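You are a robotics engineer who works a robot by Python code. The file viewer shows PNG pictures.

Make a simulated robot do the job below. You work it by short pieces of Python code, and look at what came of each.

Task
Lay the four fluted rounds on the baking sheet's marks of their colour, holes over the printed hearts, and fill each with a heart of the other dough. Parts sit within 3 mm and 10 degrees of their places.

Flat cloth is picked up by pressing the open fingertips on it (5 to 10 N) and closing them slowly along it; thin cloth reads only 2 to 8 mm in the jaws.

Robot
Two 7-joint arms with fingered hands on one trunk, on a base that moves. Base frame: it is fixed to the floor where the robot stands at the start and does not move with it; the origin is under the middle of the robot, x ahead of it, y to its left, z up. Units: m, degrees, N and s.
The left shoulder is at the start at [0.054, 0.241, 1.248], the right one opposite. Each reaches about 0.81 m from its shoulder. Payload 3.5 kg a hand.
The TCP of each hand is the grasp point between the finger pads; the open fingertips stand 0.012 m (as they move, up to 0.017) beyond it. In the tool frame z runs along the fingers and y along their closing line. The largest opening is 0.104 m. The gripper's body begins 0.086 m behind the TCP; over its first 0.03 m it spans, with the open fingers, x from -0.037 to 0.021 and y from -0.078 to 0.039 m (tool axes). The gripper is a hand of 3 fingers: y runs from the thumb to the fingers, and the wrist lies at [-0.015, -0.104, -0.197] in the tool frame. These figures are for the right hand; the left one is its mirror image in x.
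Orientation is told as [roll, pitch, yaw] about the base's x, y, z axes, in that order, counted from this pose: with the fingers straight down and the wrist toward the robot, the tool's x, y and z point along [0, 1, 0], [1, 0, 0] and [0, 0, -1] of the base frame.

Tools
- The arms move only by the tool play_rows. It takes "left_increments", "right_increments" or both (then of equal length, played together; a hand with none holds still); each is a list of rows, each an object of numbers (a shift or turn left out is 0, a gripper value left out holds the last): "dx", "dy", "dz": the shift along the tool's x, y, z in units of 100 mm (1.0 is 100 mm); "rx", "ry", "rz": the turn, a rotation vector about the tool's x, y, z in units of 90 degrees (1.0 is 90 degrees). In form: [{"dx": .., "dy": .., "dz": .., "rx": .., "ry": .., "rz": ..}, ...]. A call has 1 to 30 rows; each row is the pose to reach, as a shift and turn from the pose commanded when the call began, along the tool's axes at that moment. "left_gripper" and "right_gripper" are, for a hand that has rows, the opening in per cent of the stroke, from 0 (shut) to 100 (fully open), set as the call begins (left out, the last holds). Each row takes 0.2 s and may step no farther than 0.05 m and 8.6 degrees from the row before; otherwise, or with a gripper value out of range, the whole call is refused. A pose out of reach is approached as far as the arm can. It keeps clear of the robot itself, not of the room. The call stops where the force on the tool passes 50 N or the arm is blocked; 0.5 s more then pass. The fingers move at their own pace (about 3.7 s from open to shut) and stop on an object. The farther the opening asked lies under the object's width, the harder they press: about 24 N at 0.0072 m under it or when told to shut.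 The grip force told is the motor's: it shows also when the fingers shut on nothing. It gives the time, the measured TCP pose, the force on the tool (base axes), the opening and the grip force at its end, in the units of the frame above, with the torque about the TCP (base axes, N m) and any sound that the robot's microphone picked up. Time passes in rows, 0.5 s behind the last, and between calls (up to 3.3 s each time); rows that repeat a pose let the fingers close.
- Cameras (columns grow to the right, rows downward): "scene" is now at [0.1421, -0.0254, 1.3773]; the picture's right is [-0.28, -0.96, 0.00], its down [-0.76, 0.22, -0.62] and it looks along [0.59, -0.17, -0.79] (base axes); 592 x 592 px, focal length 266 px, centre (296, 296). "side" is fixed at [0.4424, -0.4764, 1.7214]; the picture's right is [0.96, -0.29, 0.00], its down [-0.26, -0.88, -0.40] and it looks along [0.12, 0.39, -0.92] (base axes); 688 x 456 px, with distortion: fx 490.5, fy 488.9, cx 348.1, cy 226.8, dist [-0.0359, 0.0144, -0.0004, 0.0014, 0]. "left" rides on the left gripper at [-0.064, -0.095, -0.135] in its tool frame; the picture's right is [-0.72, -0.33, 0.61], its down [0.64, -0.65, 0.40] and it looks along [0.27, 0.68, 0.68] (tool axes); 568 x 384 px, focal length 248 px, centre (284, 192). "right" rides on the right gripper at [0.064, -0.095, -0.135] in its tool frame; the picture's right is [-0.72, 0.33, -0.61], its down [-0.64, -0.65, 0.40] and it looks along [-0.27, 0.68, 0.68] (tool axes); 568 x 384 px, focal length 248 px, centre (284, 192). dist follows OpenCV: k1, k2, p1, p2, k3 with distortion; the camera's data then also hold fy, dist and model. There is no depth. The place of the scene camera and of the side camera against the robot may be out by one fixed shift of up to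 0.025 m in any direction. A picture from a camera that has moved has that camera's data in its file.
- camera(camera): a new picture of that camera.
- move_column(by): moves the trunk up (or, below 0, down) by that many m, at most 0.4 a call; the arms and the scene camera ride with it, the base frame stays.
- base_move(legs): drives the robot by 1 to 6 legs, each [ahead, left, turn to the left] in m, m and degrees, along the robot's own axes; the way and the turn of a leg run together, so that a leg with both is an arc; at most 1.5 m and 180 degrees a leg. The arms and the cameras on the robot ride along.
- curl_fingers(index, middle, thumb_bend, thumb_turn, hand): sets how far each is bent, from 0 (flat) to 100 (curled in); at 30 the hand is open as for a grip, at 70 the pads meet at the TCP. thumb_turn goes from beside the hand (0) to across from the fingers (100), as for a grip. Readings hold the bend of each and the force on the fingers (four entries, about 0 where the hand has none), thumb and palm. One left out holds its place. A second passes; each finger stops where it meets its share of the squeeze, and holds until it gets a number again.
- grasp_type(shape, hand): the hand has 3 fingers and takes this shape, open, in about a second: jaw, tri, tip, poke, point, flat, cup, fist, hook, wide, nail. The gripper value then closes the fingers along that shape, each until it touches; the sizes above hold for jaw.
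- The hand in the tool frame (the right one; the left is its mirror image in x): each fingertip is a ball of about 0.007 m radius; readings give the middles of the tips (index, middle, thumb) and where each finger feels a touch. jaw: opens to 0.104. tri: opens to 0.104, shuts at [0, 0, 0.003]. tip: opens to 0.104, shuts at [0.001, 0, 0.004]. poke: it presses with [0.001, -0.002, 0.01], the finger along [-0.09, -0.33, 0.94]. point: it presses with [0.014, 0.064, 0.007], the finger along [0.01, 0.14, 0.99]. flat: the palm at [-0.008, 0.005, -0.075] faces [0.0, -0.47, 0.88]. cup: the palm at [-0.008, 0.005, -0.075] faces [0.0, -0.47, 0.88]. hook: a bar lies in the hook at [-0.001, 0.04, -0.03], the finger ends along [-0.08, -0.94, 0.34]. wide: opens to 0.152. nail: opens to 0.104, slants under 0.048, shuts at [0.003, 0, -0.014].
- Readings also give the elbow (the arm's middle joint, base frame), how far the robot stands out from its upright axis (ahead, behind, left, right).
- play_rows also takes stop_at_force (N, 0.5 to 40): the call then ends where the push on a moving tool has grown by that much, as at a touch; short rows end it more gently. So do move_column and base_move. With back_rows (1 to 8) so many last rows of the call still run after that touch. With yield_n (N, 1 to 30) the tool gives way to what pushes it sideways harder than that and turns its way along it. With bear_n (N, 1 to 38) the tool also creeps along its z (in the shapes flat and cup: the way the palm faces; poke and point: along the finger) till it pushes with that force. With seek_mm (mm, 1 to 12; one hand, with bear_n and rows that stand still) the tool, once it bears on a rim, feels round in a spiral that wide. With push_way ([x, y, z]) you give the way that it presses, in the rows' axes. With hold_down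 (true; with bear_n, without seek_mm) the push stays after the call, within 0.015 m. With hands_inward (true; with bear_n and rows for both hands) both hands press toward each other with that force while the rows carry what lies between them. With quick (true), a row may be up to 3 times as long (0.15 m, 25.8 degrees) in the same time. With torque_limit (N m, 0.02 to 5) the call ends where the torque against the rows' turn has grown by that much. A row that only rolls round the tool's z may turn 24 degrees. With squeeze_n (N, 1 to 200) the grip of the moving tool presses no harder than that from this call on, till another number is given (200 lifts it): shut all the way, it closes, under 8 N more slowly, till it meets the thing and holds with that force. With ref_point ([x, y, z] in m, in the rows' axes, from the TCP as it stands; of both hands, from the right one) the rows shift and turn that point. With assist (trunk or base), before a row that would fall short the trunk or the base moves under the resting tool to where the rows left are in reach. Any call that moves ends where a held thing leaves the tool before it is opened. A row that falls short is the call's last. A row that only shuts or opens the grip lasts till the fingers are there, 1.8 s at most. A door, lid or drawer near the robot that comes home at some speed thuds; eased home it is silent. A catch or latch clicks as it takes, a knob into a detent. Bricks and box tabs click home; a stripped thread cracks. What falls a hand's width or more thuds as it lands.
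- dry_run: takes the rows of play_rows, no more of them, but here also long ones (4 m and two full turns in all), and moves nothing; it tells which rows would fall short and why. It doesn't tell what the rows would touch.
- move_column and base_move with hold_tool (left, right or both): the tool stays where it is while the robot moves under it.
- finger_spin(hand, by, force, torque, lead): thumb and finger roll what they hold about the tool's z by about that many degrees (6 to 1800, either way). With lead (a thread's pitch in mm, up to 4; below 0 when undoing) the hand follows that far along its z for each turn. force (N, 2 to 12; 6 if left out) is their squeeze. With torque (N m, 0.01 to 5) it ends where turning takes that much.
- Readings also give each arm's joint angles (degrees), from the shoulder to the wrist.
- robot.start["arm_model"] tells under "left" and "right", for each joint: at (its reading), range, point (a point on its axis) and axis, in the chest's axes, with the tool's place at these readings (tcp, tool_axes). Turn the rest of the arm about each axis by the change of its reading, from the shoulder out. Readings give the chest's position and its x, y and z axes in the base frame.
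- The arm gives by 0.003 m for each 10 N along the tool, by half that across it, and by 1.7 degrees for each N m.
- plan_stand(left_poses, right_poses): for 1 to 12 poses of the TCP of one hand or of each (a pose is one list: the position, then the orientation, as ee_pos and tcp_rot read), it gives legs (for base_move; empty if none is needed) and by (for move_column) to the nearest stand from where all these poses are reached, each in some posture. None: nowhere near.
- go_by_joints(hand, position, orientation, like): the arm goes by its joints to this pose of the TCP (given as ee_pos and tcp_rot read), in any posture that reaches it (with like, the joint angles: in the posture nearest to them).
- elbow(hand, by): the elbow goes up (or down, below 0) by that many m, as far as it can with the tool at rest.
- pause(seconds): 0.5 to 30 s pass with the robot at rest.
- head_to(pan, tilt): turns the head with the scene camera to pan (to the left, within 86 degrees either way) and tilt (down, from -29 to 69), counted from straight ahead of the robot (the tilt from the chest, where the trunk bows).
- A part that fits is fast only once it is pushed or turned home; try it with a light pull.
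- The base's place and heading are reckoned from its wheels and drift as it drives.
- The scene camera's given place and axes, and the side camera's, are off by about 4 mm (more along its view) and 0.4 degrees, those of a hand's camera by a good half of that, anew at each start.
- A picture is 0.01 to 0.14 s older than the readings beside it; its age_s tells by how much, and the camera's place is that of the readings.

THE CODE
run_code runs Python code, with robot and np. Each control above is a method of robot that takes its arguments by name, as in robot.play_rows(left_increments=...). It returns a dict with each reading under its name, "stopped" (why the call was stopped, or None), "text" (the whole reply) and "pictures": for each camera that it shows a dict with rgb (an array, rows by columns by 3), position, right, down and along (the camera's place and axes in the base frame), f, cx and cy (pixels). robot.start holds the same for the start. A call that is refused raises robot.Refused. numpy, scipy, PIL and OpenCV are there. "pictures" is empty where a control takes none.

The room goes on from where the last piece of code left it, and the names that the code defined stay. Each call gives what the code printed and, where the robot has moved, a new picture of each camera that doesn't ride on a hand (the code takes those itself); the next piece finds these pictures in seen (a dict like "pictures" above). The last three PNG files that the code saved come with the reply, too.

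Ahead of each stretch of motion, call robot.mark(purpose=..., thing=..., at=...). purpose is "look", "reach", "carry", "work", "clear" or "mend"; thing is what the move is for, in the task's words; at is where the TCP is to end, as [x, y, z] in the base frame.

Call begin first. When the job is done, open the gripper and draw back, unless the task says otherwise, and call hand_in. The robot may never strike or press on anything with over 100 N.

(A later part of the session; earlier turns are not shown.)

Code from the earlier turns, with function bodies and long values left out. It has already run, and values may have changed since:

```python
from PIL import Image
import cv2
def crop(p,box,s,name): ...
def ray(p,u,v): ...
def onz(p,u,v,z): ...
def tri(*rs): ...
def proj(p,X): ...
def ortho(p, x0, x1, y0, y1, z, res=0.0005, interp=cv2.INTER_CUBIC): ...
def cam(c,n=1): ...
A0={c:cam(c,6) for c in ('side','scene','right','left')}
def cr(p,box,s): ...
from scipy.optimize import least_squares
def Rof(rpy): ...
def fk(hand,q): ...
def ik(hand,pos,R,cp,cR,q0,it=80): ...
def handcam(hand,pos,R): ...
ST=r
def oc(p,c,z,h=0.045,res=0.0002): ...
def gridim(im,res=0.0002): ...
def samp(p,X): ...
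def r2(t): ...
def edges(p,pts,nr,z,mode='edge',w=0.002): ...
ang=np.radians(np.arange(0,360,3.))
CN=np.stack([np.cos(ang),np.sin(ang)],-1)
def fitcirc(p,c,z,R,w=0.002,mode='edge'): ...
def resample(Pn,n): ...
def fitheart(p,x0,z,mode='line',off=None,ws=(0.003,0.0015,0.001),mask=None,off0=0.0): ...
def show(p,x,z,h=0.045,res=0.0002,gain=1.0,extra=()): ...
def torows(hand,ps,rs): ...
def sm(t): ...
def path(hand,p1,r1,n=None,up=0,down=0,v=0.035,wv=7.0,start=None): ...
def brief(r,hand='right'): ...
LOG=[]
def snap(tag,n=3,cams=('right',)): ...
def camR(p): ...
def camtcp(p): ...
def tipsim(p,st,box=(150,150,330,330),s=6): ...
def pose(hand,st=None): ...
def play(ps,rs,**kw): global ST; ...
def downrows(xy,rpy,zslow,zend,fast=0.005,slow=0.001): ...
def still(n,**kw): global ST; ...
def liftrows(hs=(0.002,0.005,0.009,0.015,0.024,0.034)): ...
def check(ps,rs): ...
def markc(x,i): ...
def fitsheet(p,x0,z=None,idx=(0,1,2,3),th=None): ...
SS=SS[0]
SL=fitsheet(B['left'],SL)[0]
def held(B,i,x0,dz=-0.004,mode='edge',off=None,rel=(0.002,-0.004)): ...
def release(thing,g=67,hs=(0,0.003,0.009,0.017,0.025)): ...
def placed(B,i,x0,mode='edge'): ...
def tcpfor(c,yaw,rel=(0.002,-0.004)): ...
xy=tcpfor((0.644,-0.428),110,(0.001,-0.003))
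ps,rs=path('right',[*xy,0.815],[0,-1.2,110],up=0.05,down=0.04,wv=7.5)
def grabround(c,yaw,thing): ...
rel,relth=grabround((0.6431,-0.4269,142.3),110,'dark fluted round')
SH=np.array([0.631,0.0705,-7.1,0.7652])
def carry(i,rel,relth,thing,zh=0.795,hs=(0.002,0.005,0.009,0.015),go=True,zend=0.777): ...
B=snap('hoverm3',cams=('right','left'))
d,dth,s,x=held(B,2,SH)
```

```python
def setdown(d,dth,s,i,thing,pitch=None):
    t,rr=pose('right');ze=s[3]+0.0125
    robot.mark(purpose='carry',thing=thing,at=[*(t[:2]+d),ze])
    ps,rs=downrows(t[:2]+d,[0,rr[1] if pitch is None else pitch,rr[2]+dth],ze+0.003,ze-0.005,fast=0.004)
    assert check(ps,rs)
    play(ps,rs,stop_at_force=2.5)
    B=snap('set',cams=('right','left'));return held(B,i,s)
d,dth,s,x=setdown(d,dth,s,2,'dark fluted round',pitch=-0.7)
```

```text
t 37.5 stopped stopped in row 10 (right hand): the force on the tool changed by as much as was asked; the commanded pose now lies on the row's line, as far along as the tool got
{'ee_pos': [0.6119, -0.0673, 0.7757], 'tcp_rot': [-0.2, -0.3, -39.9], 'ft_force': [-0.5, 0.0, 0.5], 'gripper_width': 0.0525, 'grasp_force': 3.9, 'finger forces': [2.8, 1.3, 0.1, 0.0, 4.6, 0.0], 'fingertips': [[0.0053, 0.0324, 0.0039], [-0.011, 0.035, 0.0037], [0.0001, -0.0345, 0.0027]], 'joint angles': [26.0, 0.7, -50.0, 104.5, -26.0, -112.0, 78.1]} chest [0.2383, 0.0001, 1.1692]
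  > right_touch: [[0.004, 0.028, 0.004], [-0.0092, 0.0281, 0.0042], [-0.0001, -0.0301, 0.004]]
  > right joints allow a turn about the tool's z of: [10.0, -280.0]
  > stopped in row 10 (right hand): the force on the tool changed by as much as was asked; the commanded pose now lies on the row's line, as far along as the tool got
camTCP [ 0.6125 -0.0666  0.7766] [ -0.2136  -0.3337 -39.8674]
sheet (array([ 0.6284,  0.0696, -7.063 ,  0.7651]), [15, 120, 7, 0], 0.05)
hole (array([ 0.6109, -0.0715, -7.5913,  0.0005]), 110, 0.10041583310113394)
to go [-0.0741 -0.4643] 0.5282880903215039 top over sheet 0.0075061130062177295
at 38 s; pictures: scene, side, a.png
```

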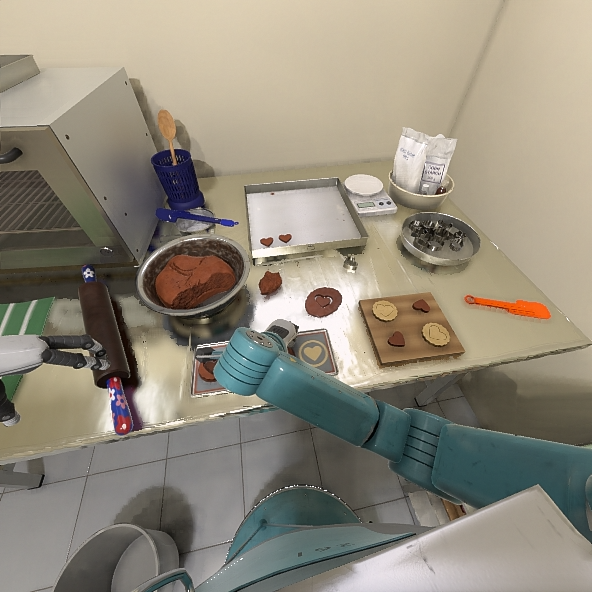

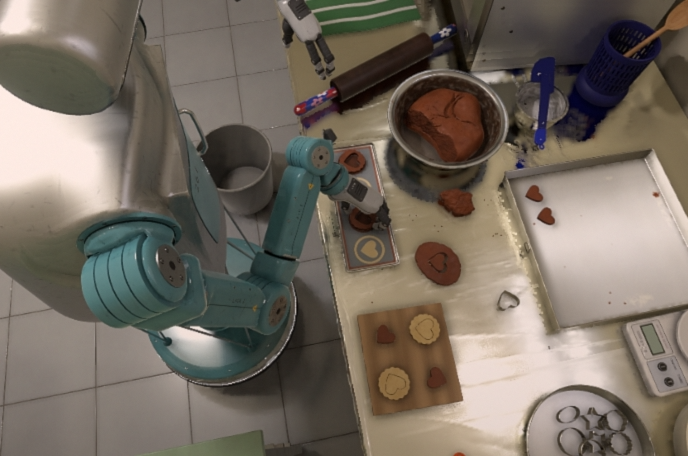

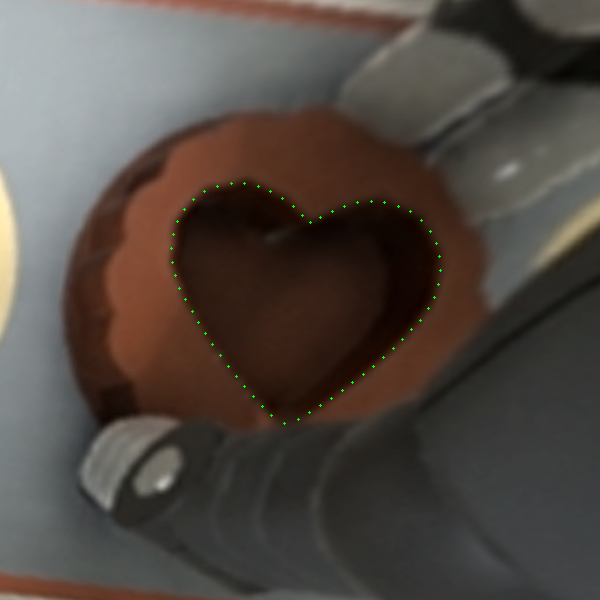

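```python
print(check(*liftrows((0,0.003,0.009,0.017,0.025))))
release('dark fluted round')
B=snap('relm3',cams=('right','left'));_=placed(B,2,SH)
def reachround(c,yaw,thing):
    xy=tcpfor(c,yaw,(0.001,-0.004))
    ps,rs=path('right',[*xy,0.815],[0,-1.0,yaw],up=0.045,down=0.035,wv=7.5);print(len(ps),xy)
    assert check(ps,rs)
    robot.mark(purpose='reach',thing=thing,at=[*xy,0.789])
    play(ps,rs)
    B=snap('hover');Image.fromarray(tipsim(B['right'],ST)).save('a.png')
    x=fitheart(B['right'],c,0.785,ws=(0.004,0.003,0.0015,0.001));print(x);return x[0]
c=reachround((0.654,-0.336,-22.5),-33,'light fluted round')
```

```text
True
t 39.8 stopped None
{'ee_pos': [0.6118, -0.0681, 0.8013], 'tcp_rot': [-0.2, -0.3, -39.9], 'ft_force': [0.1, -0.1, 0.6], 'gripper_width': 0.0693, 'grasp_force': 0.0, 'finger forces': [0.1, 0.0, 0.1, 0.0, 0.0, 0.0], 'fingertips': [[0.0059, 0.0419, 0.0042], [-0.0117, 0.0419, 0.0029], [0.0, -0.0432, 0.0026]], 'joint angles': [26.1, -1.4, -47.8, 107.8, -28.6, -115.2, 73.2]} chest [0.2384, 0.0001, 1.169]
  > right joints allow a turn about the tool's z of: [0.0, -290.0]
camTCP [ 0.6138 -0.0673  0.8022] [ -0.1927  -0.487  -39.8971]
sheet (array([ 0.6301,  0.0688, -7.1392,  0.7661]), [12, 120, 15, 40], 0.054)
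hole (array([ 0.6124, -0.0713, -7.4185,  0.0005]), 110, 0.10016461592447128) error [-0.0304  1.3968] -0.2793477286683217
12 [ 0.6553 -0.3321]
t 42.4 stopped None
{'ee_pos': [0.6525, -0.332, 0.8131], 'tcp_rot': [0.3, -0.8, -33.4], 'ft_force': [-0.6, -0.6, -0.2], 'gripper_width': 0.0693, 'grasp_force': 0.1, 'finger forces': [0.0, 0.1, 0.0, 0.0, 0.0, 0.1], 'fingertips': [[0.0059, 0.0419, 0.0042], [-0.0117, 0.0419, 0.0029], [0.0, -0.0432, 0.0026]], 'joint angles': [14.1, 24.1, -6.8, 120.3, -1.0, -93.9, 44.7]} chest [0.2385, 0.0001, 1.1691]
  > right joints allow a turn about the tool's z of: [190.0, -240.0]
camTCP [ 0.6546 -0.3314  0.8146] [  0.3523  -0.7858 -33.3981]
(array([  0.6529,  -0.3397, -23.0272,   0.0003]), 110, 0.0975200566948542)
at 42 s; pictures: scene, side, b.png, a.png
```

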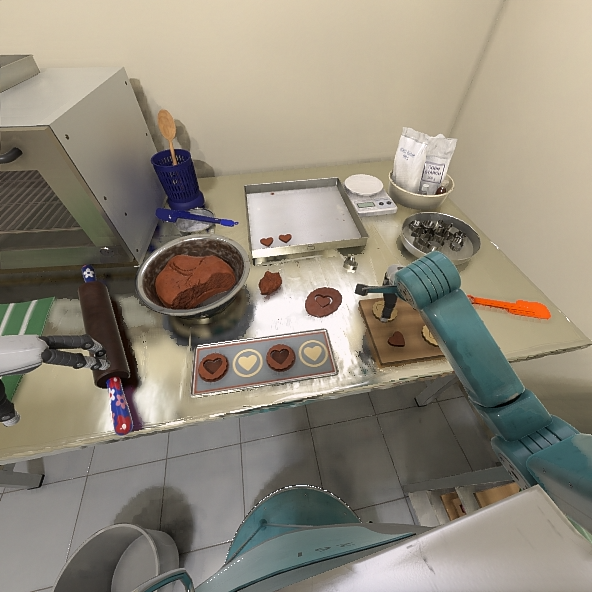

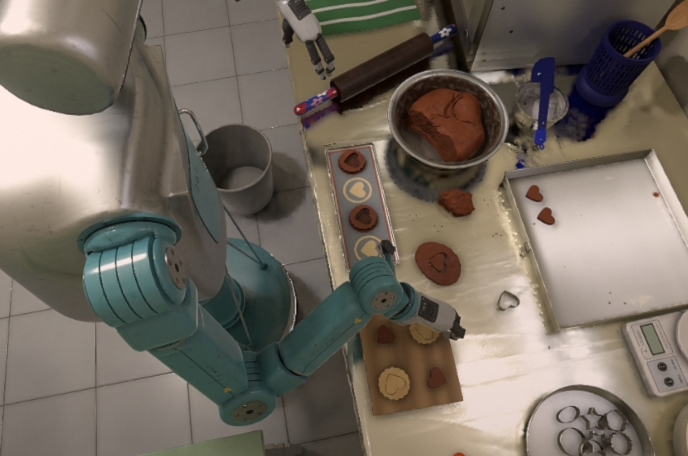

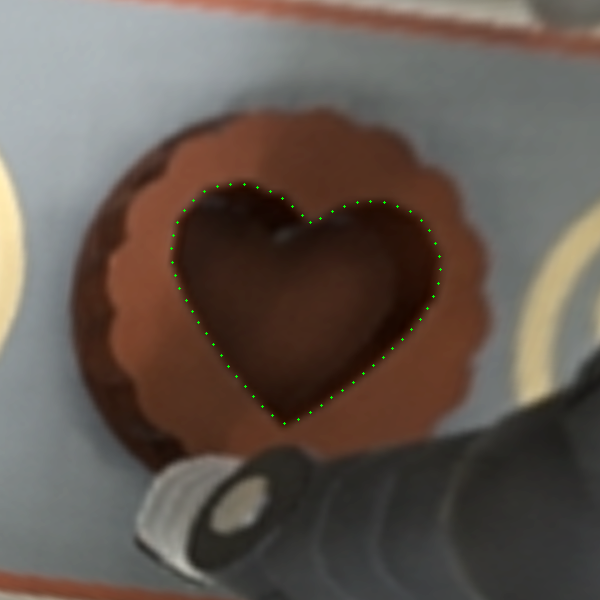

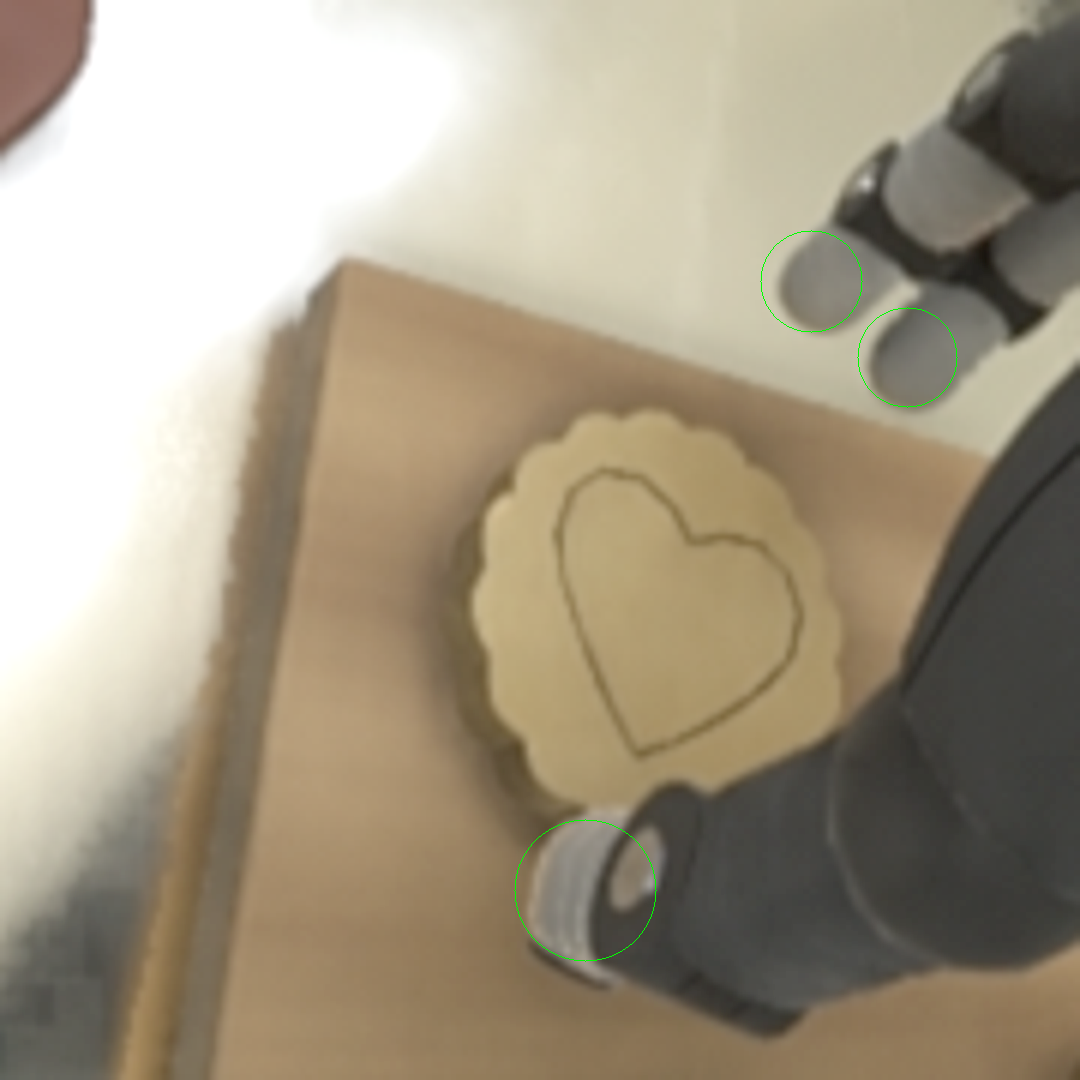

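```python
rel,relth=grabround((0.6527,-0.3392,-23),-33.3,'light fluted round')
assert 0.049<ST['right_gripper_width']<0.056
carry(1,rel,relth,'light fluted round',zh=0.797)
B=snap('hoverm2',cams=('right','left'));crop(B['right'],(0,0,568,384),2,'c.png')
d,dth,s,x=held(B,1,SH)
```

```text
t 45.1 stopped stopped in row 11 (right hand): the force on the tool changed by as much as was asked; the commanded pose now lies on the row's line, as far along as the tool got
{'ee_pos': [0.6531, -0.3352, 0.788], 'tcp_rot': [-0.2, -1.0, -33.0], 'ft_force': [-0.9, -0.8, 0.8], 'gripper_width': 0.069, 'grasp_force': 0.0, 'finger forces': [0.1, 0.0, 0.1, 0.0, 0.7, 0.0], 'fingertips': [[0.0059, 0.0419, 0.0042], [-0.0117, 0.0419, 0.0029], [0.0, -0.0432, 0.0026]], 'joint angles': [12.0, 24.9, -7.8, 117.1, -1.6, -88.7, 46.1]} chest [0.2383, 0.0001, 1.1691]
  > right_touch: [-, -, [0.0038, -0.0481, 0.0098]]
  > right joints allow a turn about the tool's z of: [180.0, -240.0]
  > stopped in row 11 (right hand): the force on the tool changed by as much as was asked; the commanded pose now lies on the row's line, as far along as the tool got
camTCP [ 0.6547 -0.336   0.7886] [ -0.0893  -1.1195 -32.8259]
t 46.1 stopped None
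{'ee_pos': [0.653, -0.3353, 0.7887], 'tcp_rot': [-0.2, -1.0, -33.0], 'ft_force': [-1.3, 0.0, 2.1], 'gripper_width': 0.0532, 'grasp_force': 4.4, 'finger forces': [2.1, 0.9, 0.0, 0.0, 4.3, 0.1], 'fingertips': [[0.0062, 0.0336, 0.0045], [-0.0111, 0.0329, 0.0038], [0.0008, -0.0347, 0.0031]], 'joint angles': [12.1, 24.9, -7.8, 117.2, -1.5, -88.8, 46.0]} chest [0.2383, 0.0002, 1.1691]
  > left_mean force: [-0.4, 0.11, 0.19]
  > right_mean force: [-0.4, 0.45, 1.26]
  > right_touch: [[0.0035, 0.0273, 0.0053], [-0.0074, 0.0277, 0.004], [-0.0002, -0.0319, 0.0059]]
  > right joints allow a turn about the tool's z of: [180.0, -240.0]
camTCP [ 0.6538 -0.3347  0.7905] [ -0.1444  -0.9966 -32.9424]
(array([  0.6524,  -0.3388, -23.4318,   0.0002]), 90, 0.09843769167409003) rel [ 0.001  -0.0042] 9.510600790994648
18 [0.6224 0.0041] -16.610600790994646
t 50.2 stopped None
{'ee_pos': [0.6214, 0.005, 0.7928], 'tcp_rot': [-0.3, -0.9, -16.9], 'ft_force': [-0.3, 0.5, -0.4], 'gripper_width': 0.0527, 'grasp_force': 4.3, 'finger forces': [2.3, 0.8, 0.0, 0.0, 3.3, 0.0], 'fingertips': [[0.0062, 0.0336, 0.0045], [-0.0111, 0.0329, 0.0038], [0.0, -0.0338, 0.003]], 'joint angles': [31.7, -1.3, -56.5, 102.5, -18.6, -104.1, 66.6]} chest [0.2383, 0.0001, 1.1695]
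  > right_touch: [[0.0039, 0.0279, 0.0043], [-0.0094, 0.028, 0.0043], [0.0007, -0.0282, 0.0029]]
  > right joints allow a turn about the tool's z of: [20.0, -250.0]
camTCP [0.6231 0.0049 0.7923] [ -0.2534  -0.7406 -16.8424]
sheet (array([ 0.6314,  0.0709, -7.2351,  0.7633]), [24, 55, 10, 104], 0.146)
hole (array([ 0.6229,  0.0006, -7.8115,  0.0005]), 104, 0.14238499729168755)
to go [-0.5544 -0.4319] 0.5764536094109731 top over sheet 0.024976167040549502
at 50 s; pictures: scene, side, c.png, a.png
```

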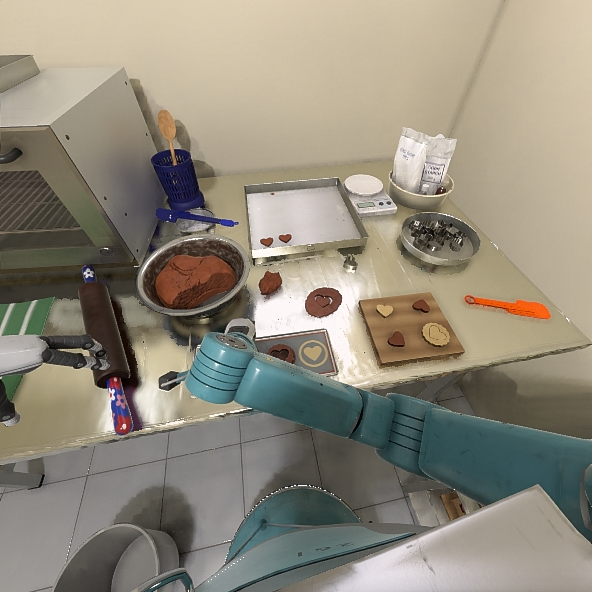

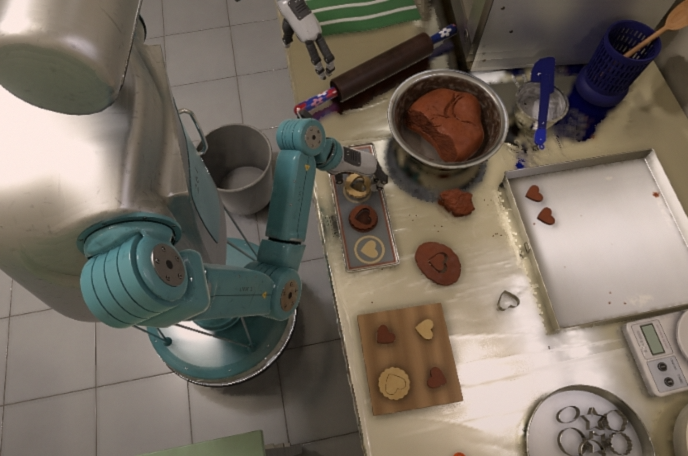

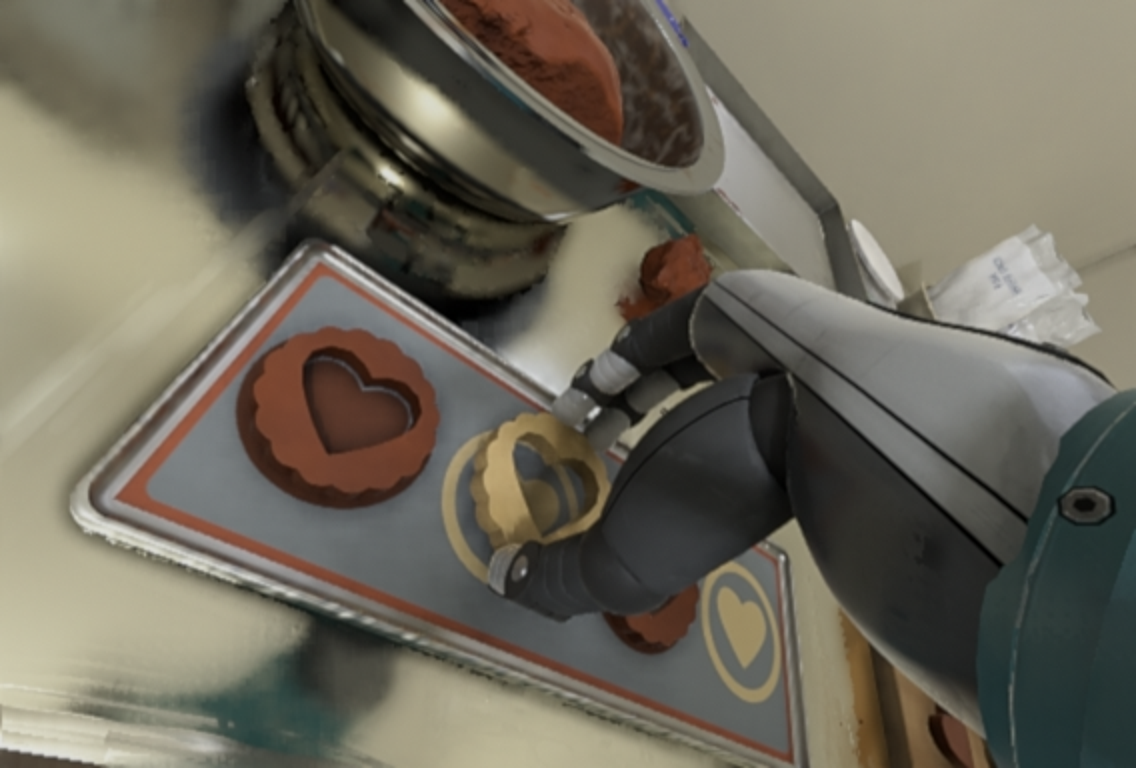

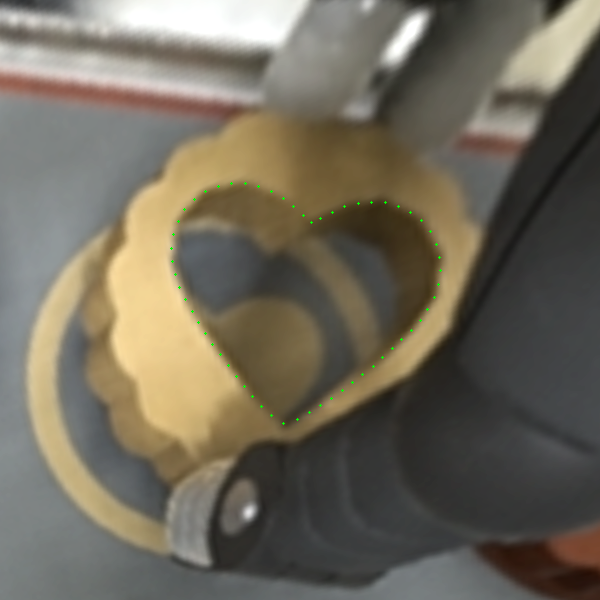

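```python
d,dth,s,x=setdown(d,dth,s,1,'light fluted round',pitch=-1.0)
```

```text
t 52.6 stopped stopped in row 10 (right hand): the force on the tool changed by as much as was asked; the commanded pose now lies on the row's line, as far along as the tool got
{'ee_pos': [0.6223, 0.0023, 0.7765], 'tcp_rot': [-0.3, -1.1, -16.3], 'ft_force': [0.5, 0.1, 0.5], 'gripper_width': 0.0527, 'grasp_force': 4.3, 'finger forces': [2.3, 0.9, 0.1, 0.0, 4.0, 0.1], 'fingertips': [[0.0062, 0.0336, 0.0045], [-0.0111, 0.0329, 0.0038], [0.0, -0.0338, 0.003]], 'joint angles': [30.5, -0.5, -57.1, 100.8, -19.2, -100.9, 67.6]} chest [0.2383, 0.0001, 1.1695]
  > right_touch: [[0.0042, 0.0279, 0.0044], [-0.0087, 0.0282, 0.0043], [0.0005, -0.0304, 0.0048]]
  > right joints allow a turn about the tool's z of: [20.0, -250.0]
  > stopped in row 10 (right hand): the force on the tool changed by as much as was asked; the commanded pose now lies on the row's line, as far along as the tool got
camTCP [0.6229 0.0048 0.7768] [ -0.2563  -1.2483 -16.2916]
sheet (array([ 0.631 ,  0.0719, -7.1517,  0.764 ]), [18, 19, 8, 112], 0.15)
hole (array([ 0.6228,  0.0005, -7.0527,  0.0005]), 110, 0.1023686912879077)
to go [-0.6939  0.6707] -0.09895056330678731 top over sheet 0.008826536539792706
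at 53 s; pictures: scene, side, a.png
```

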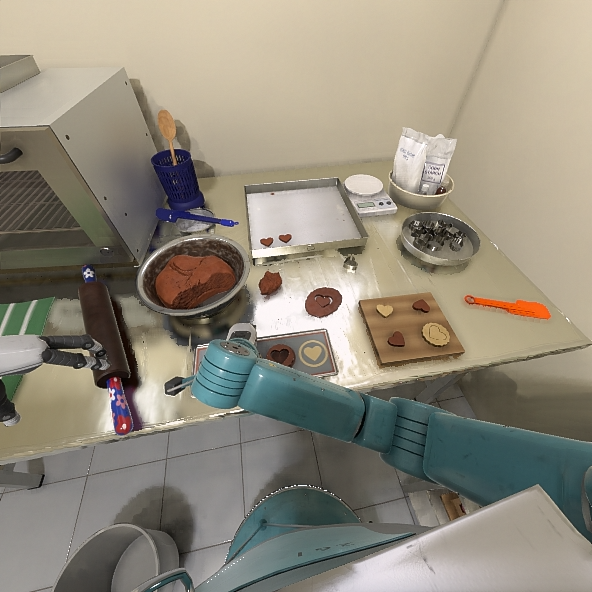

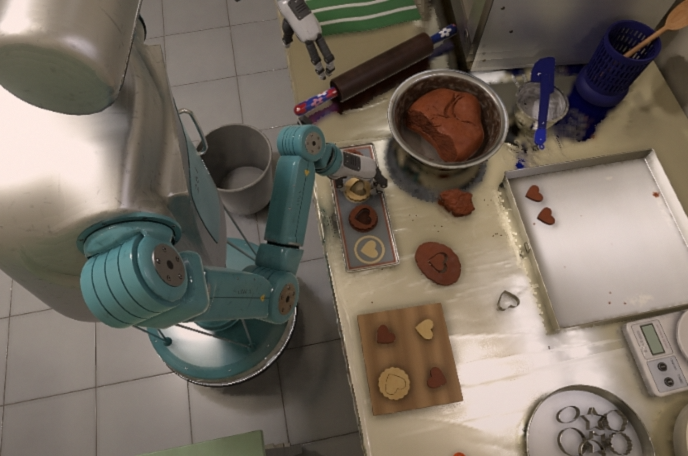

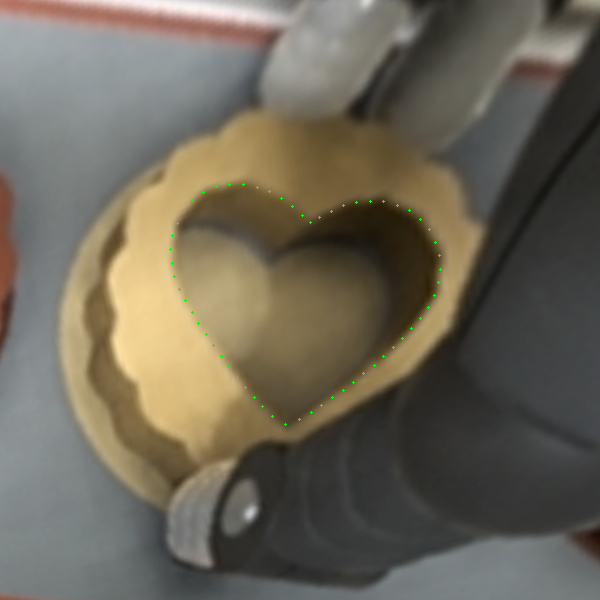

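```python
release('light fluted round')
B=snap('relm2',cams=('right','left'));_=placed(B,1,SH)
c=reachround((0.5645,-0.418,-78.6),-44.5,'light fluted round')
```

```text
t 54.8 stopped None
{'ee_pos': [0.622, 0.0026, 0.801], 'tcp_rot': [-0.2, -1.1, -16.3], 'ft_force': [0.3, -0.2, 1.3], 'gripper_width': 0.0717, 'grasp_force': 0.1, 'finger forces': [0.0, 0.0, 0.0, 0.1, 0.0, 0.0], 'fingertips': [[0.0067, 0.0404, 0.0045], [-0.011, 0.0417, 0.0044], [0.0, -0.0432, 0.0027]], 'joint angles': [31.7, -1.4, -56.2, 104.0, -19.0, -105.0, 65.3]} chest [0.2383, 0.0001, 1.1695]
  > right joints allow a turn about the tool's z of: [20.0, -250.0]
camTCP [0.6225 0.003  0.8033] [ -0.1966  -1.2364 -16.3275]
sheet (array([ 0.6306,  0.0703, -7.1522,  0.7664]), [24, 26, 14, 98], 0.151)
hole (array([ 0.6228, -0.0014, -6.8003,  0.0005]), 110, 0.09669108224268172) error [ 1.0312 -0.936 ] 0.3519375813682304
16 [ 0.5666 -0.4144]
t 58.3 stopped None
{'ee_pos': [0.5655, -0.4143, 0.8137], 'tcp_rot': [0.1, -1.0, -44.3], 'ft_force': [0.3, -0.2, -0.5], 'gripper_width': 0.0717, 'grasp_force': 0.0, 'finger forces': [0.0, 0.0, 0.0, 0.0, 0.0, 0.0], 'fingertips': [[0.0067, 0.0404, 0.0045], [-0.011, 0.0417, 0.0044], [0.0, -0.0432, 0.0027]], 'joint angles': [-7.4, 43.3, 4.2, 131.0, 9.7, -90.8, 64.2]} chest [0.2383, 0.0001, 1.1693]
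  > right joints allow a turn about the tool's z of: [30.0, -250.0]
camTCP [ 0.5665 -0.4146  0.8144] [  0.1116  -0.8948 -44.2485]
(array([  0.5605,  -0.4182, -78.1002,   0.0003]), 108, 0.1001743452153188)
at 58 s; pictures: scene, side, b.png, a.png
```

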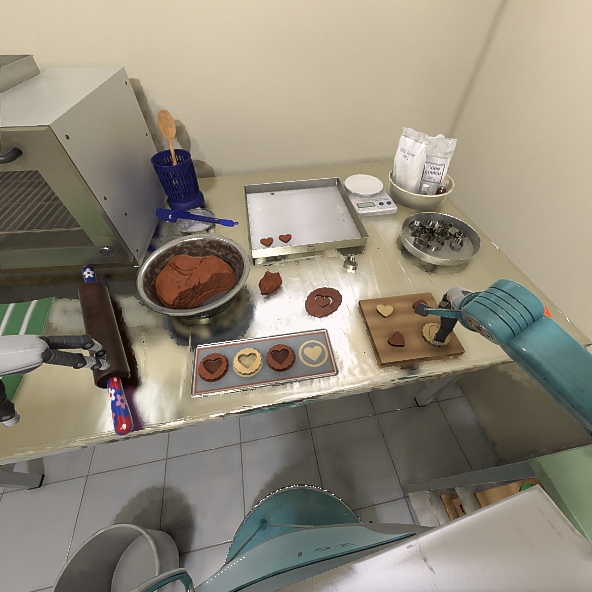

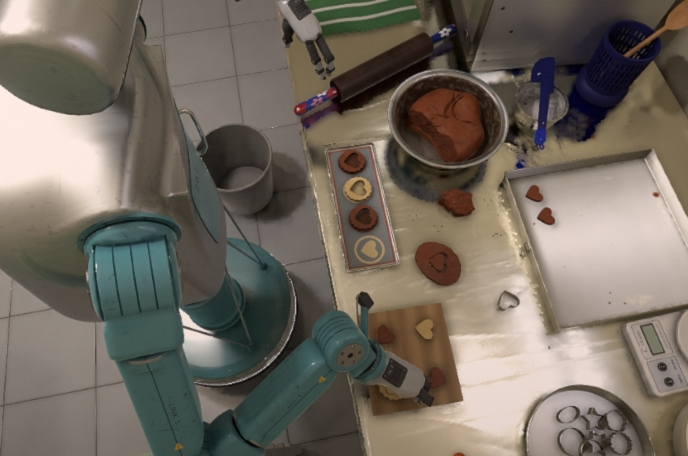

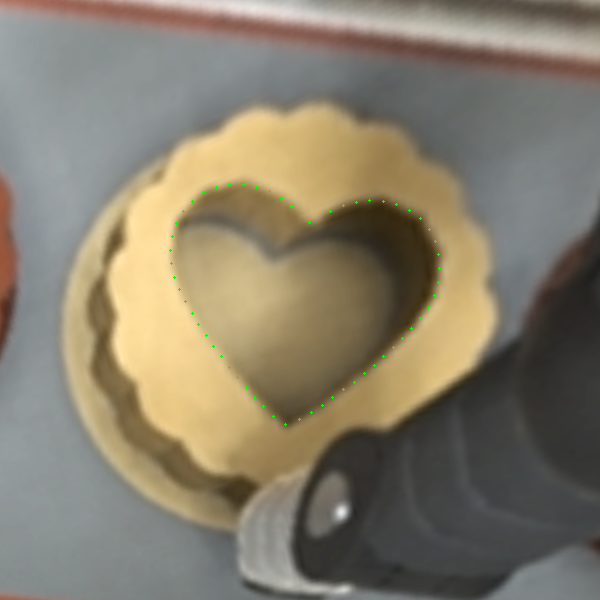

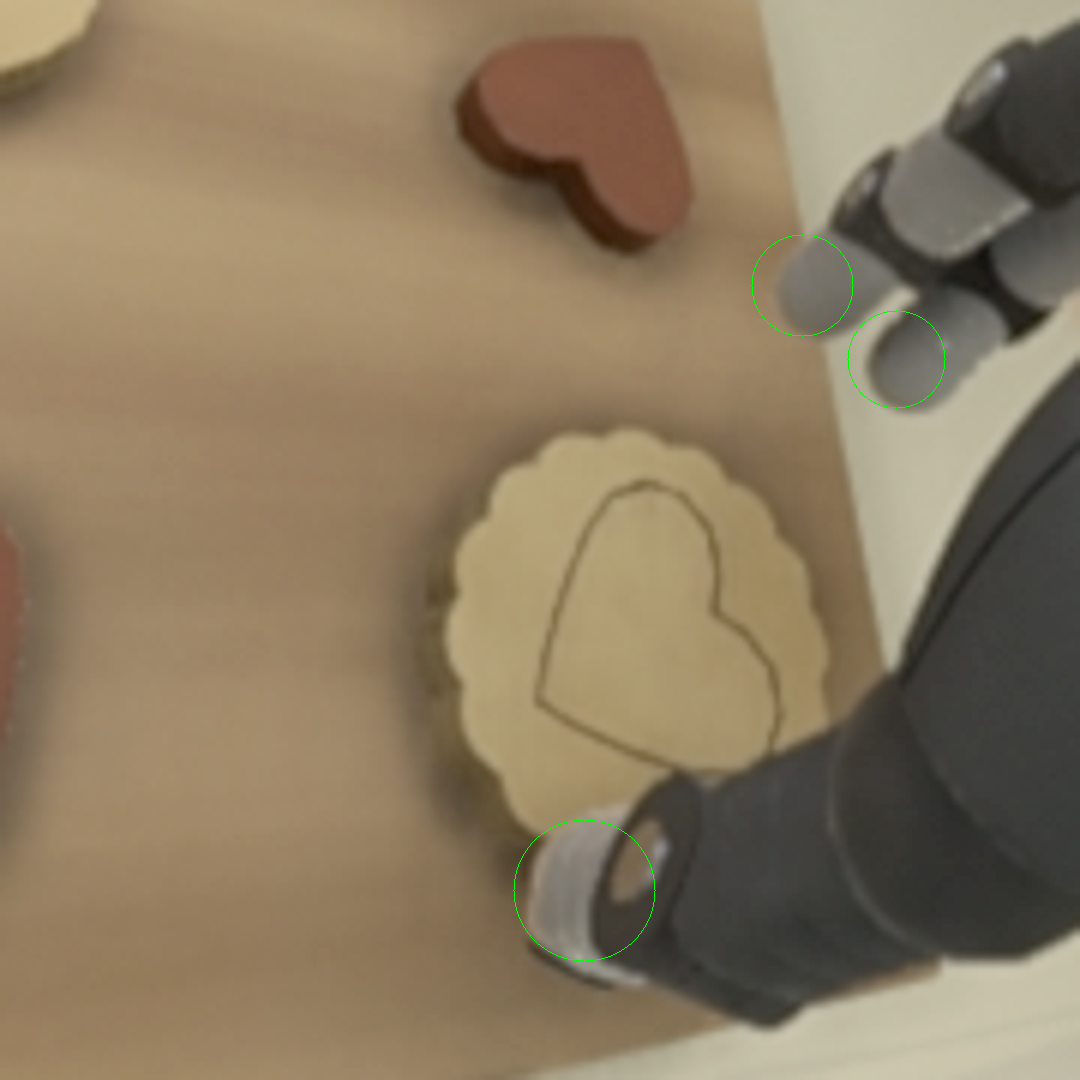

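```python
def sidecheck(idx,modes=None,c='side'):
    p=cam(c,5);ims=[];ref=A0['side']
    for i in idx:
        m=fitheart(ref,[*markc(SS,i),SS[2]],SS[3],'edge')[0]
        x=fitheart(p,[*markc(SS,i),SS[2]],SS[3]+0.008,'edge',ws=(0.002,0.0015,0.001),off0=0.0005)
        print(i,'err mm',(x[0][:2]-m[:2])*1000,'deg',round(x[0][2]-SS[2],2),'off',round(x[0][3]*1000,2),x[1:])
        ims.append(show(p,[*m[:2],SS[2],0.0005],SS[3]+0.008,h=0.04,gain=1.4))
    Image.fromarray(np.hstack(ims)).save('b.png')
sidecheck((0,1,2))
rel,relth=grabround((0.5605,-0.418,-78.1),-44.5,'light fluted round')
assert 0.049<ST['right_gripper_width']<0.057
carry(3,rel,relth,'light fluted round',zh=0.797)
B=snap('hoverm4',cams=('right','left'));crop(B['right'],(0,0,568,384),2,'c.png')
d,dth,s,x=held(B,3,SH)
print(fitsheet(B['right'],s,idx=(3,),th=-7.12))
```

```text
0 err mm [0.0599 0.3066] deg -0.37 off 0.34 (108, 0.1305362715304176)
1 err mm [ 1.1143 -0.6533] deg -0.33 off 0.56 (98, 0.14980754412953728)
2 err mm [-0.0653  1.9166] deg -1.49 off 0.58 (110, 0.14853850022875462)
t 61.0 stopped stopped in row 11 (right hand): the force on the tool changed by as much as was asked; the commanded pose now lies on the row's line, as far along as the tool got
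{'ee_pos': [0.5641, -0.4154, 0.7893], 'tcp_rot': [0.1, -0.9, -44.3], 'ft_force': [0.0, 0.4, -0.1], 'gripper_width': 0.071, 'grasp_force': 0.1, 'finger forces': [0.0, 0.0, 0.1, 0.1, 0.7, 0.0], 'fingertips': [[0.0067, 0.0404, 0.0045], [-0.011, 0.0417, 0.0044], [0.0, -0.0432, 0.0027]], 'joint angles': [-9.4, 42.3, 2.3, 128.2, 7.0, -86.4, 65.5]} chest [0.2382, 0.0001, 1.1696]
  > right_touch: [-, -, [0.0038, -0.0482, 0.0113]]
  > right joints allow a turn about the tool's z of: [40.0, -70.0]
  > stopped in row 11 (right hand): the force on the tool changed by as much as was asked; the commanded pose now lies on the row's line, as far along as the tool got
camTCP [ 0.5644 -0.4142  0.7905] [  0.1962  -0.9623 -44.3421]
t 62.1 stopped None
{'ee_pos': [0.5642, -0.4154, 0.7893], 'tcp_rot': [0.2, -0.8, -44.4], 'ft_force': [-0.4, 0.3, 0.9], 'gripper_width': 0.0519, 'grasp_force': 4.1, 'finger forces': [2.1, 1.5, 0.0, 0.0, 4.0, 0.0], 'fingertips': [[0.0062, 0.0319, 0.0029], [-0.011, 0.0324, 0.0037], [-0.0007, -0.0362, 0.0029]], 'joint angles': [-9.4, 42.3, 2.2, 128.2, 6.9, -86.4, 65.5]} chest [0.2382, 0.0001, 1.1696]
  > left_mean force: [-0.02, -0.09, 0.02]
  > right_mean force: [-0.15, 0.25, 1.13]
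  > right_touch: [[0.0044, 0.027, 0.004], [-0.0087, 0.0256, 0.0043], [-0.0003, -0.0306, 0.0036]]
  > right joints allow a turn about the tool's z of: [40.0, -70.0]
camTCP [ 0.5646 -0.4142  0.7904] [  0.1911  -0.99   -44.3533]
(array([  0.5616,  -0.4179, -78.4013,   0.0003]), 110, 0.05573867135133433) rel [ 0.0005 -0.0047] -34.04794582608262
17 [ 0.602  -0.1378] 26.947945826082616
t 66.0 stopped None
{'ee_pos': [0.6023, -0.1387, 0.7938], 'tcp_rot': [0.1, -0.7, 26.5], 'ft_force': [0.4, -0.7, -1.0], 'gripper_width': 0.0517, 'grasp_force': 3.8, 'finger forces': [2.1, 1.6, 0.0, 0.0, 3.8, 0.0], 'fingertips': [[0.0062, 0.0319, 0.0029], [-0.011, 0.0324, 0.0037], [-0.0007, -0.0362, 0.0029]], 'joint angles': [20.0, 35.0, -36.7, 126.3, 21.5, -74.5, 24.0]} chest [0.2383, 0.0011, 1.1705]
  > right_touch: [[0.0041, 0.0264, 0.0031], [-0.0089, 0.0261, 0.0036], [0.0003, -0.0299, 0.0029]]
  > right joints allow a turn about the tool's z of: [80.0, -220.0]
camTCP [ 0.6025 -0.1382  0.7942] [ 0.2055 -0.7701 26.5448]
sheet (array([ 0.6317,  0.0691, -7.1035,  0.7645]), [14, 19, 11, 60], 0.15)
hole (array([ 0.6049, -0.1422, -7.9692,  0.0005]), 86, 0.19506294182805942)
to go [ 0.3764 -0.9473] 0.8657332682093779 top over sheet 0.02565953507119878
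(array([ 0.632 ,  0.069 , -7.12  ,  0.7641]), [59], 0.102)
at 66 s; pictures: scene, side, b.png, c.png, a.png
```

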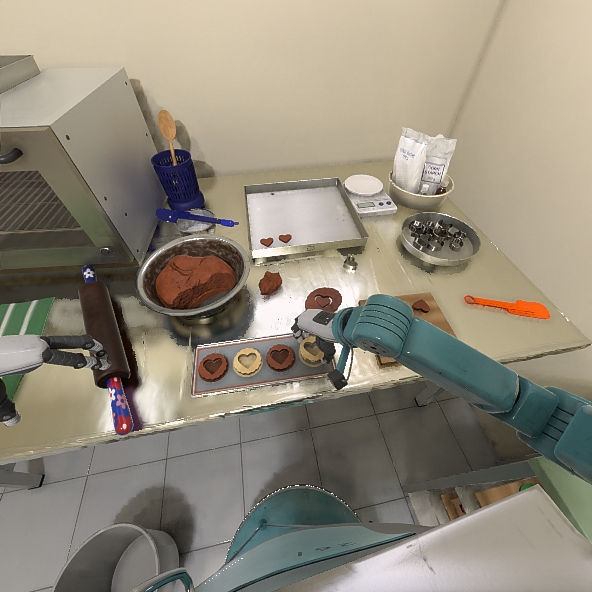

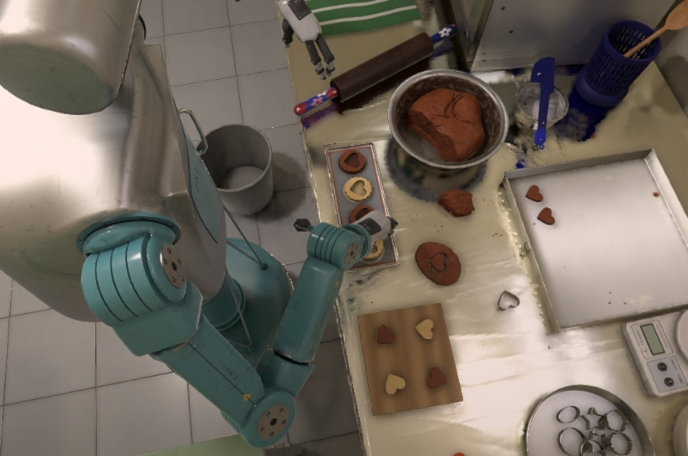

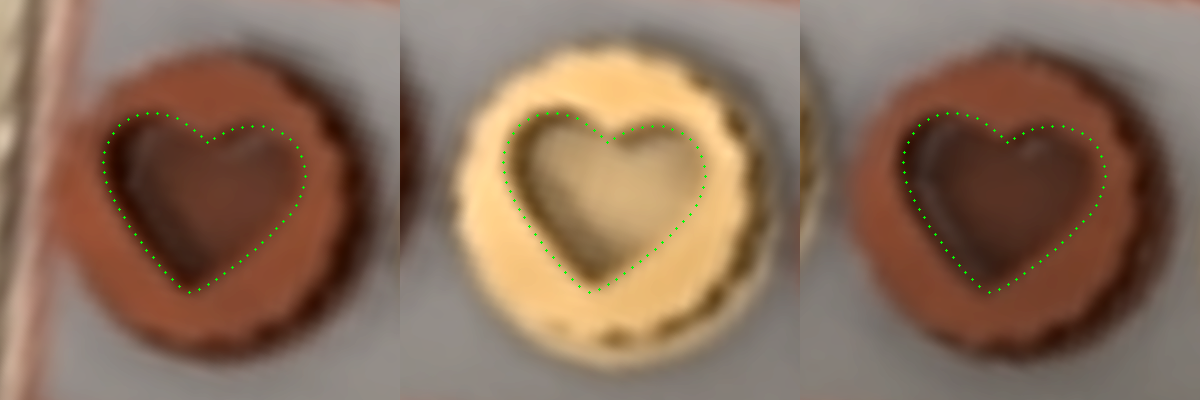

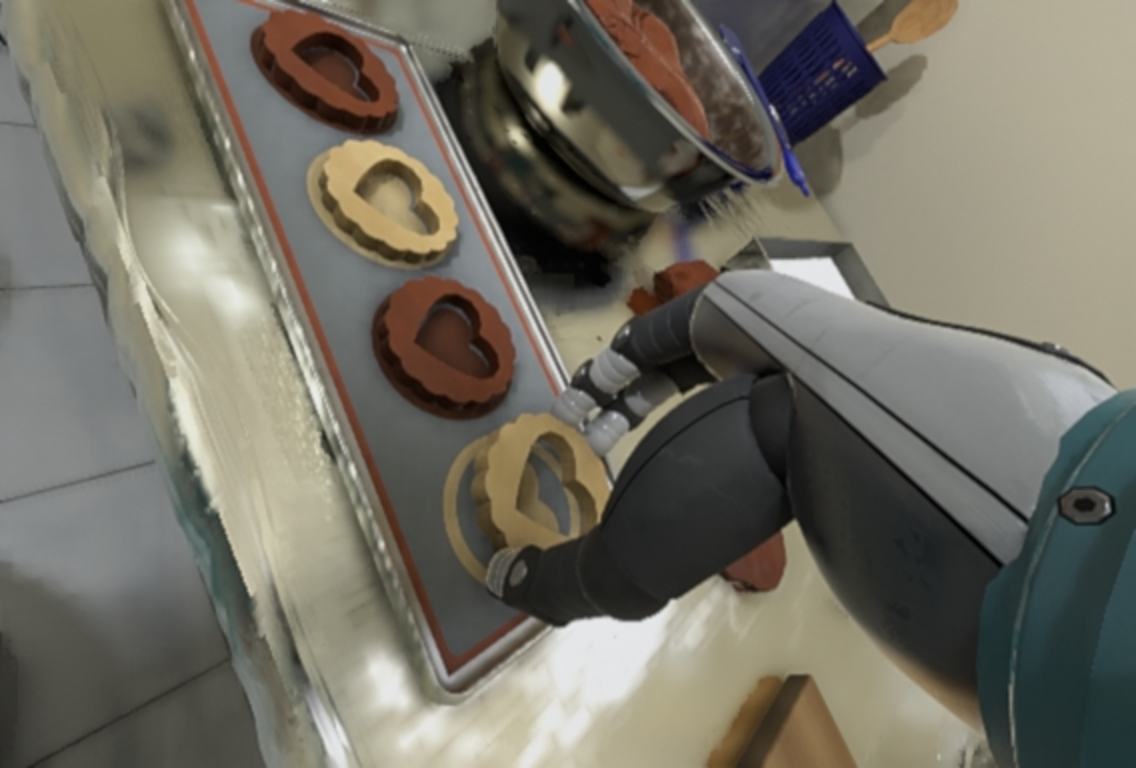

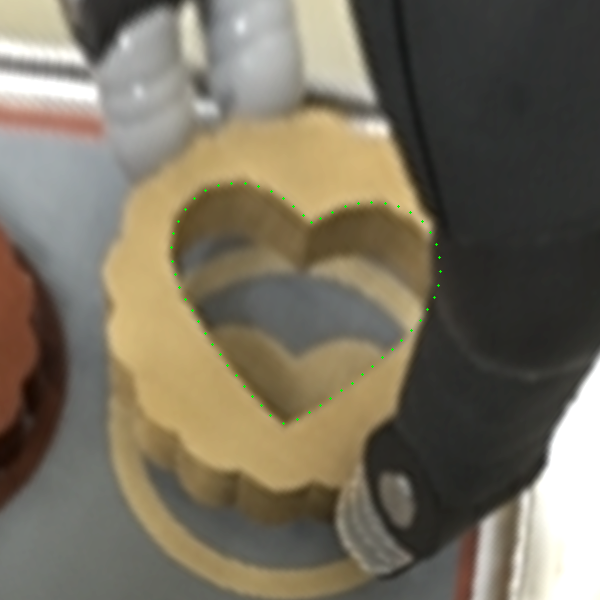

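```python
d,dth,s,x=setdown(d,dth*0.7,s,3,'light fluted round',pitch=-0.9)
```

```text
t 68.6 stopped stopped in row 11 (right hand): the force on the tool changed by as much as was asked; the commanded pose now lies on the row's line, as far along as the tool got
{'ee_pos': [0.6024, -0.1386, 0.7766], 'tcp_rot': [-0.1, -1.0, 27.4], 'ft_force': [-0.7, -0.2, 0.7], 'gripper_width': 0.0518, 'grasp_force': 3.9, 'finger forces': [1.9, 1.8, 0.1, 0.1, 4.2, 0.1], 'fingertips': [[0.0062, 0.0319, 0.0029], [-0.0116, 0.0308, 0.004], [0.0017, -0.0365, 0.0024]], 'joint angles': [18.7, 35.2, -37.4, 123.7, 20.7, -70.5, 22.7]} chest [0.2383, 0.0011, 1.1705]
  > right_touch: [[0.0037, 0.0275, 0.0039], [-0.0094, 0.0255, 0.0035], [0.0007, -0.032, 0.0038]]
  > right joints allow a turn about the tool's z of: [90.0, -220.0]
  > stopped in row 11 (right hand): the force on the tool changed by as much as was asked; the commanded pose now lies on the row's line, as far along as the tool got
camTCP [ 0.6033 -0.1382  0.7767] [-0.1317 -0.8963 27.3019]
sheet (array([ 0.6321,  0.0707, -7.0168,  0.7645]), [12, 26, 14, 11], 0.167)
hole (array([ 0.6054, -0.1423, -7.5255,  0.0007]), 80, 0.10677924512943096)
to go [0.5418 0.7406] 0.5086666562836166 top over sheet 0.008215399219558828
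at 69 s; pictures: scene, side, a.png
```

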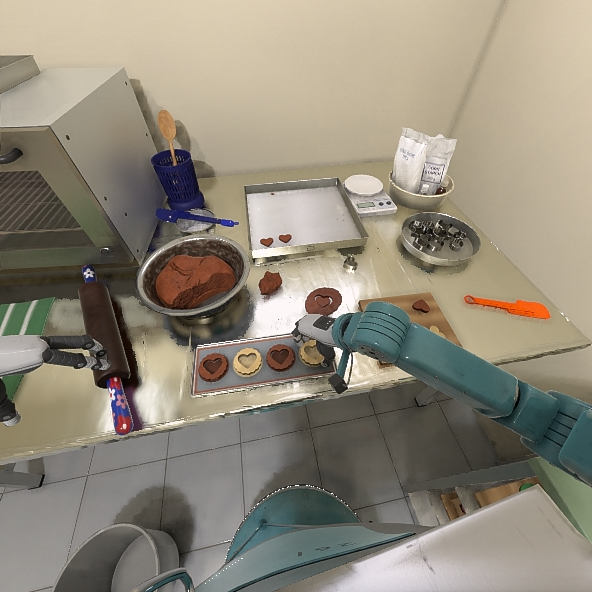

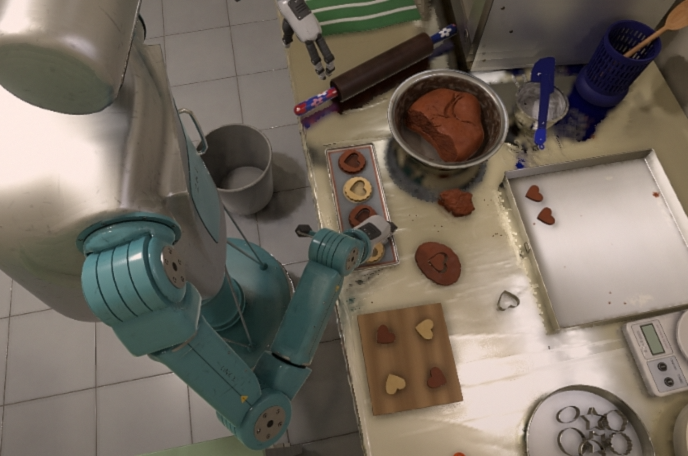

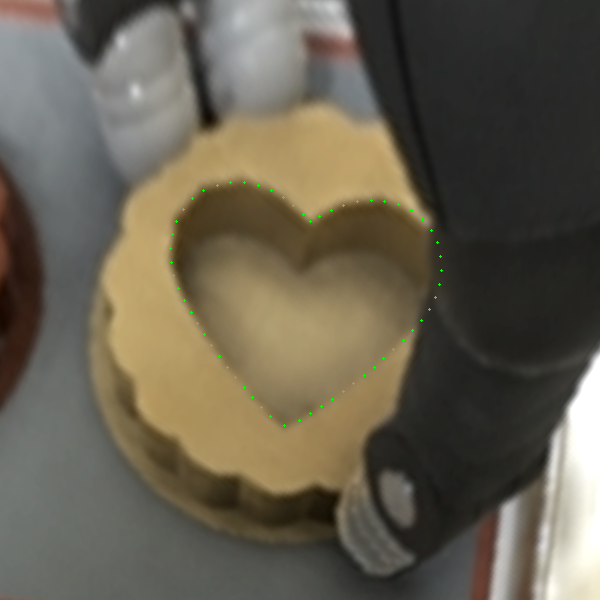

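```python
B=LOG[-1];p=B['right'];zs=camtcp(p)[0][2]-0.004-0.008
e,st=edges(p,x[:2]+0.0317*CN,CN,zs,(-0.8,-0.5,0.8),0.002)
ok=(np.degrees(ang)>105)&(np.degrees(ang)<200)&(st>3)
c_=least_squares(lambda c:np.linalg.norm(e[ok]-c,axis=1)-0.0317,x[:2],loss='cauchy',f_scale=0.0003,x_scale=1e-3).x
print('err',(x[:2]-c_)*1000,ok.sum())
im=oc(p,c_,zs,0.045,0.0001).astype(float);im=np.clip((im-60)*2.2,0,255).astype(np.uint8)
cv2.circle(im,(450,450),317,(0,255,0),1);cv2.circle(im,(450,450),293,(255,0,0),1)
Image.fromarray(im).save('a.png')
# left camera, tied to its first picture
pl=dict(B['left']);pl.update({k:LOG[0]['left'][k] for k in ('position','right','down','along')})
S0=fitsheet(LOG[0]['left'],SL)[0]
for i in range(4):
    m=fitheart(LOG[0]['left'],[*markc(S0,i),-7],S0[3],'edge')[0]
    h=fitheart(pl,m,S0[3]+0.008,'edge',off=0.0005,ws=(0.002,0.0015,0.001));print(i,(h[0][:2]-m[:2])*1000,h[0][2]-m[2],h[1:])
```

```text
err [-0.2131 -0.7394] 31
0 [ 0.8676 -0.8223] 0.5874393572746479 (110, 0.15651572376174094)
1 [ 1.774  -1.7543] -0.024320075044625966 (101, 0.1253723029627486)
2 [0.686  0.1869] -1.092932522031349 (110, 0.2610668738554222)
3 [-0.1623 -3.2912] 0.2635914770749537 (110, 0.32507272627546013)
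at 69 s; pictures: a.png
```

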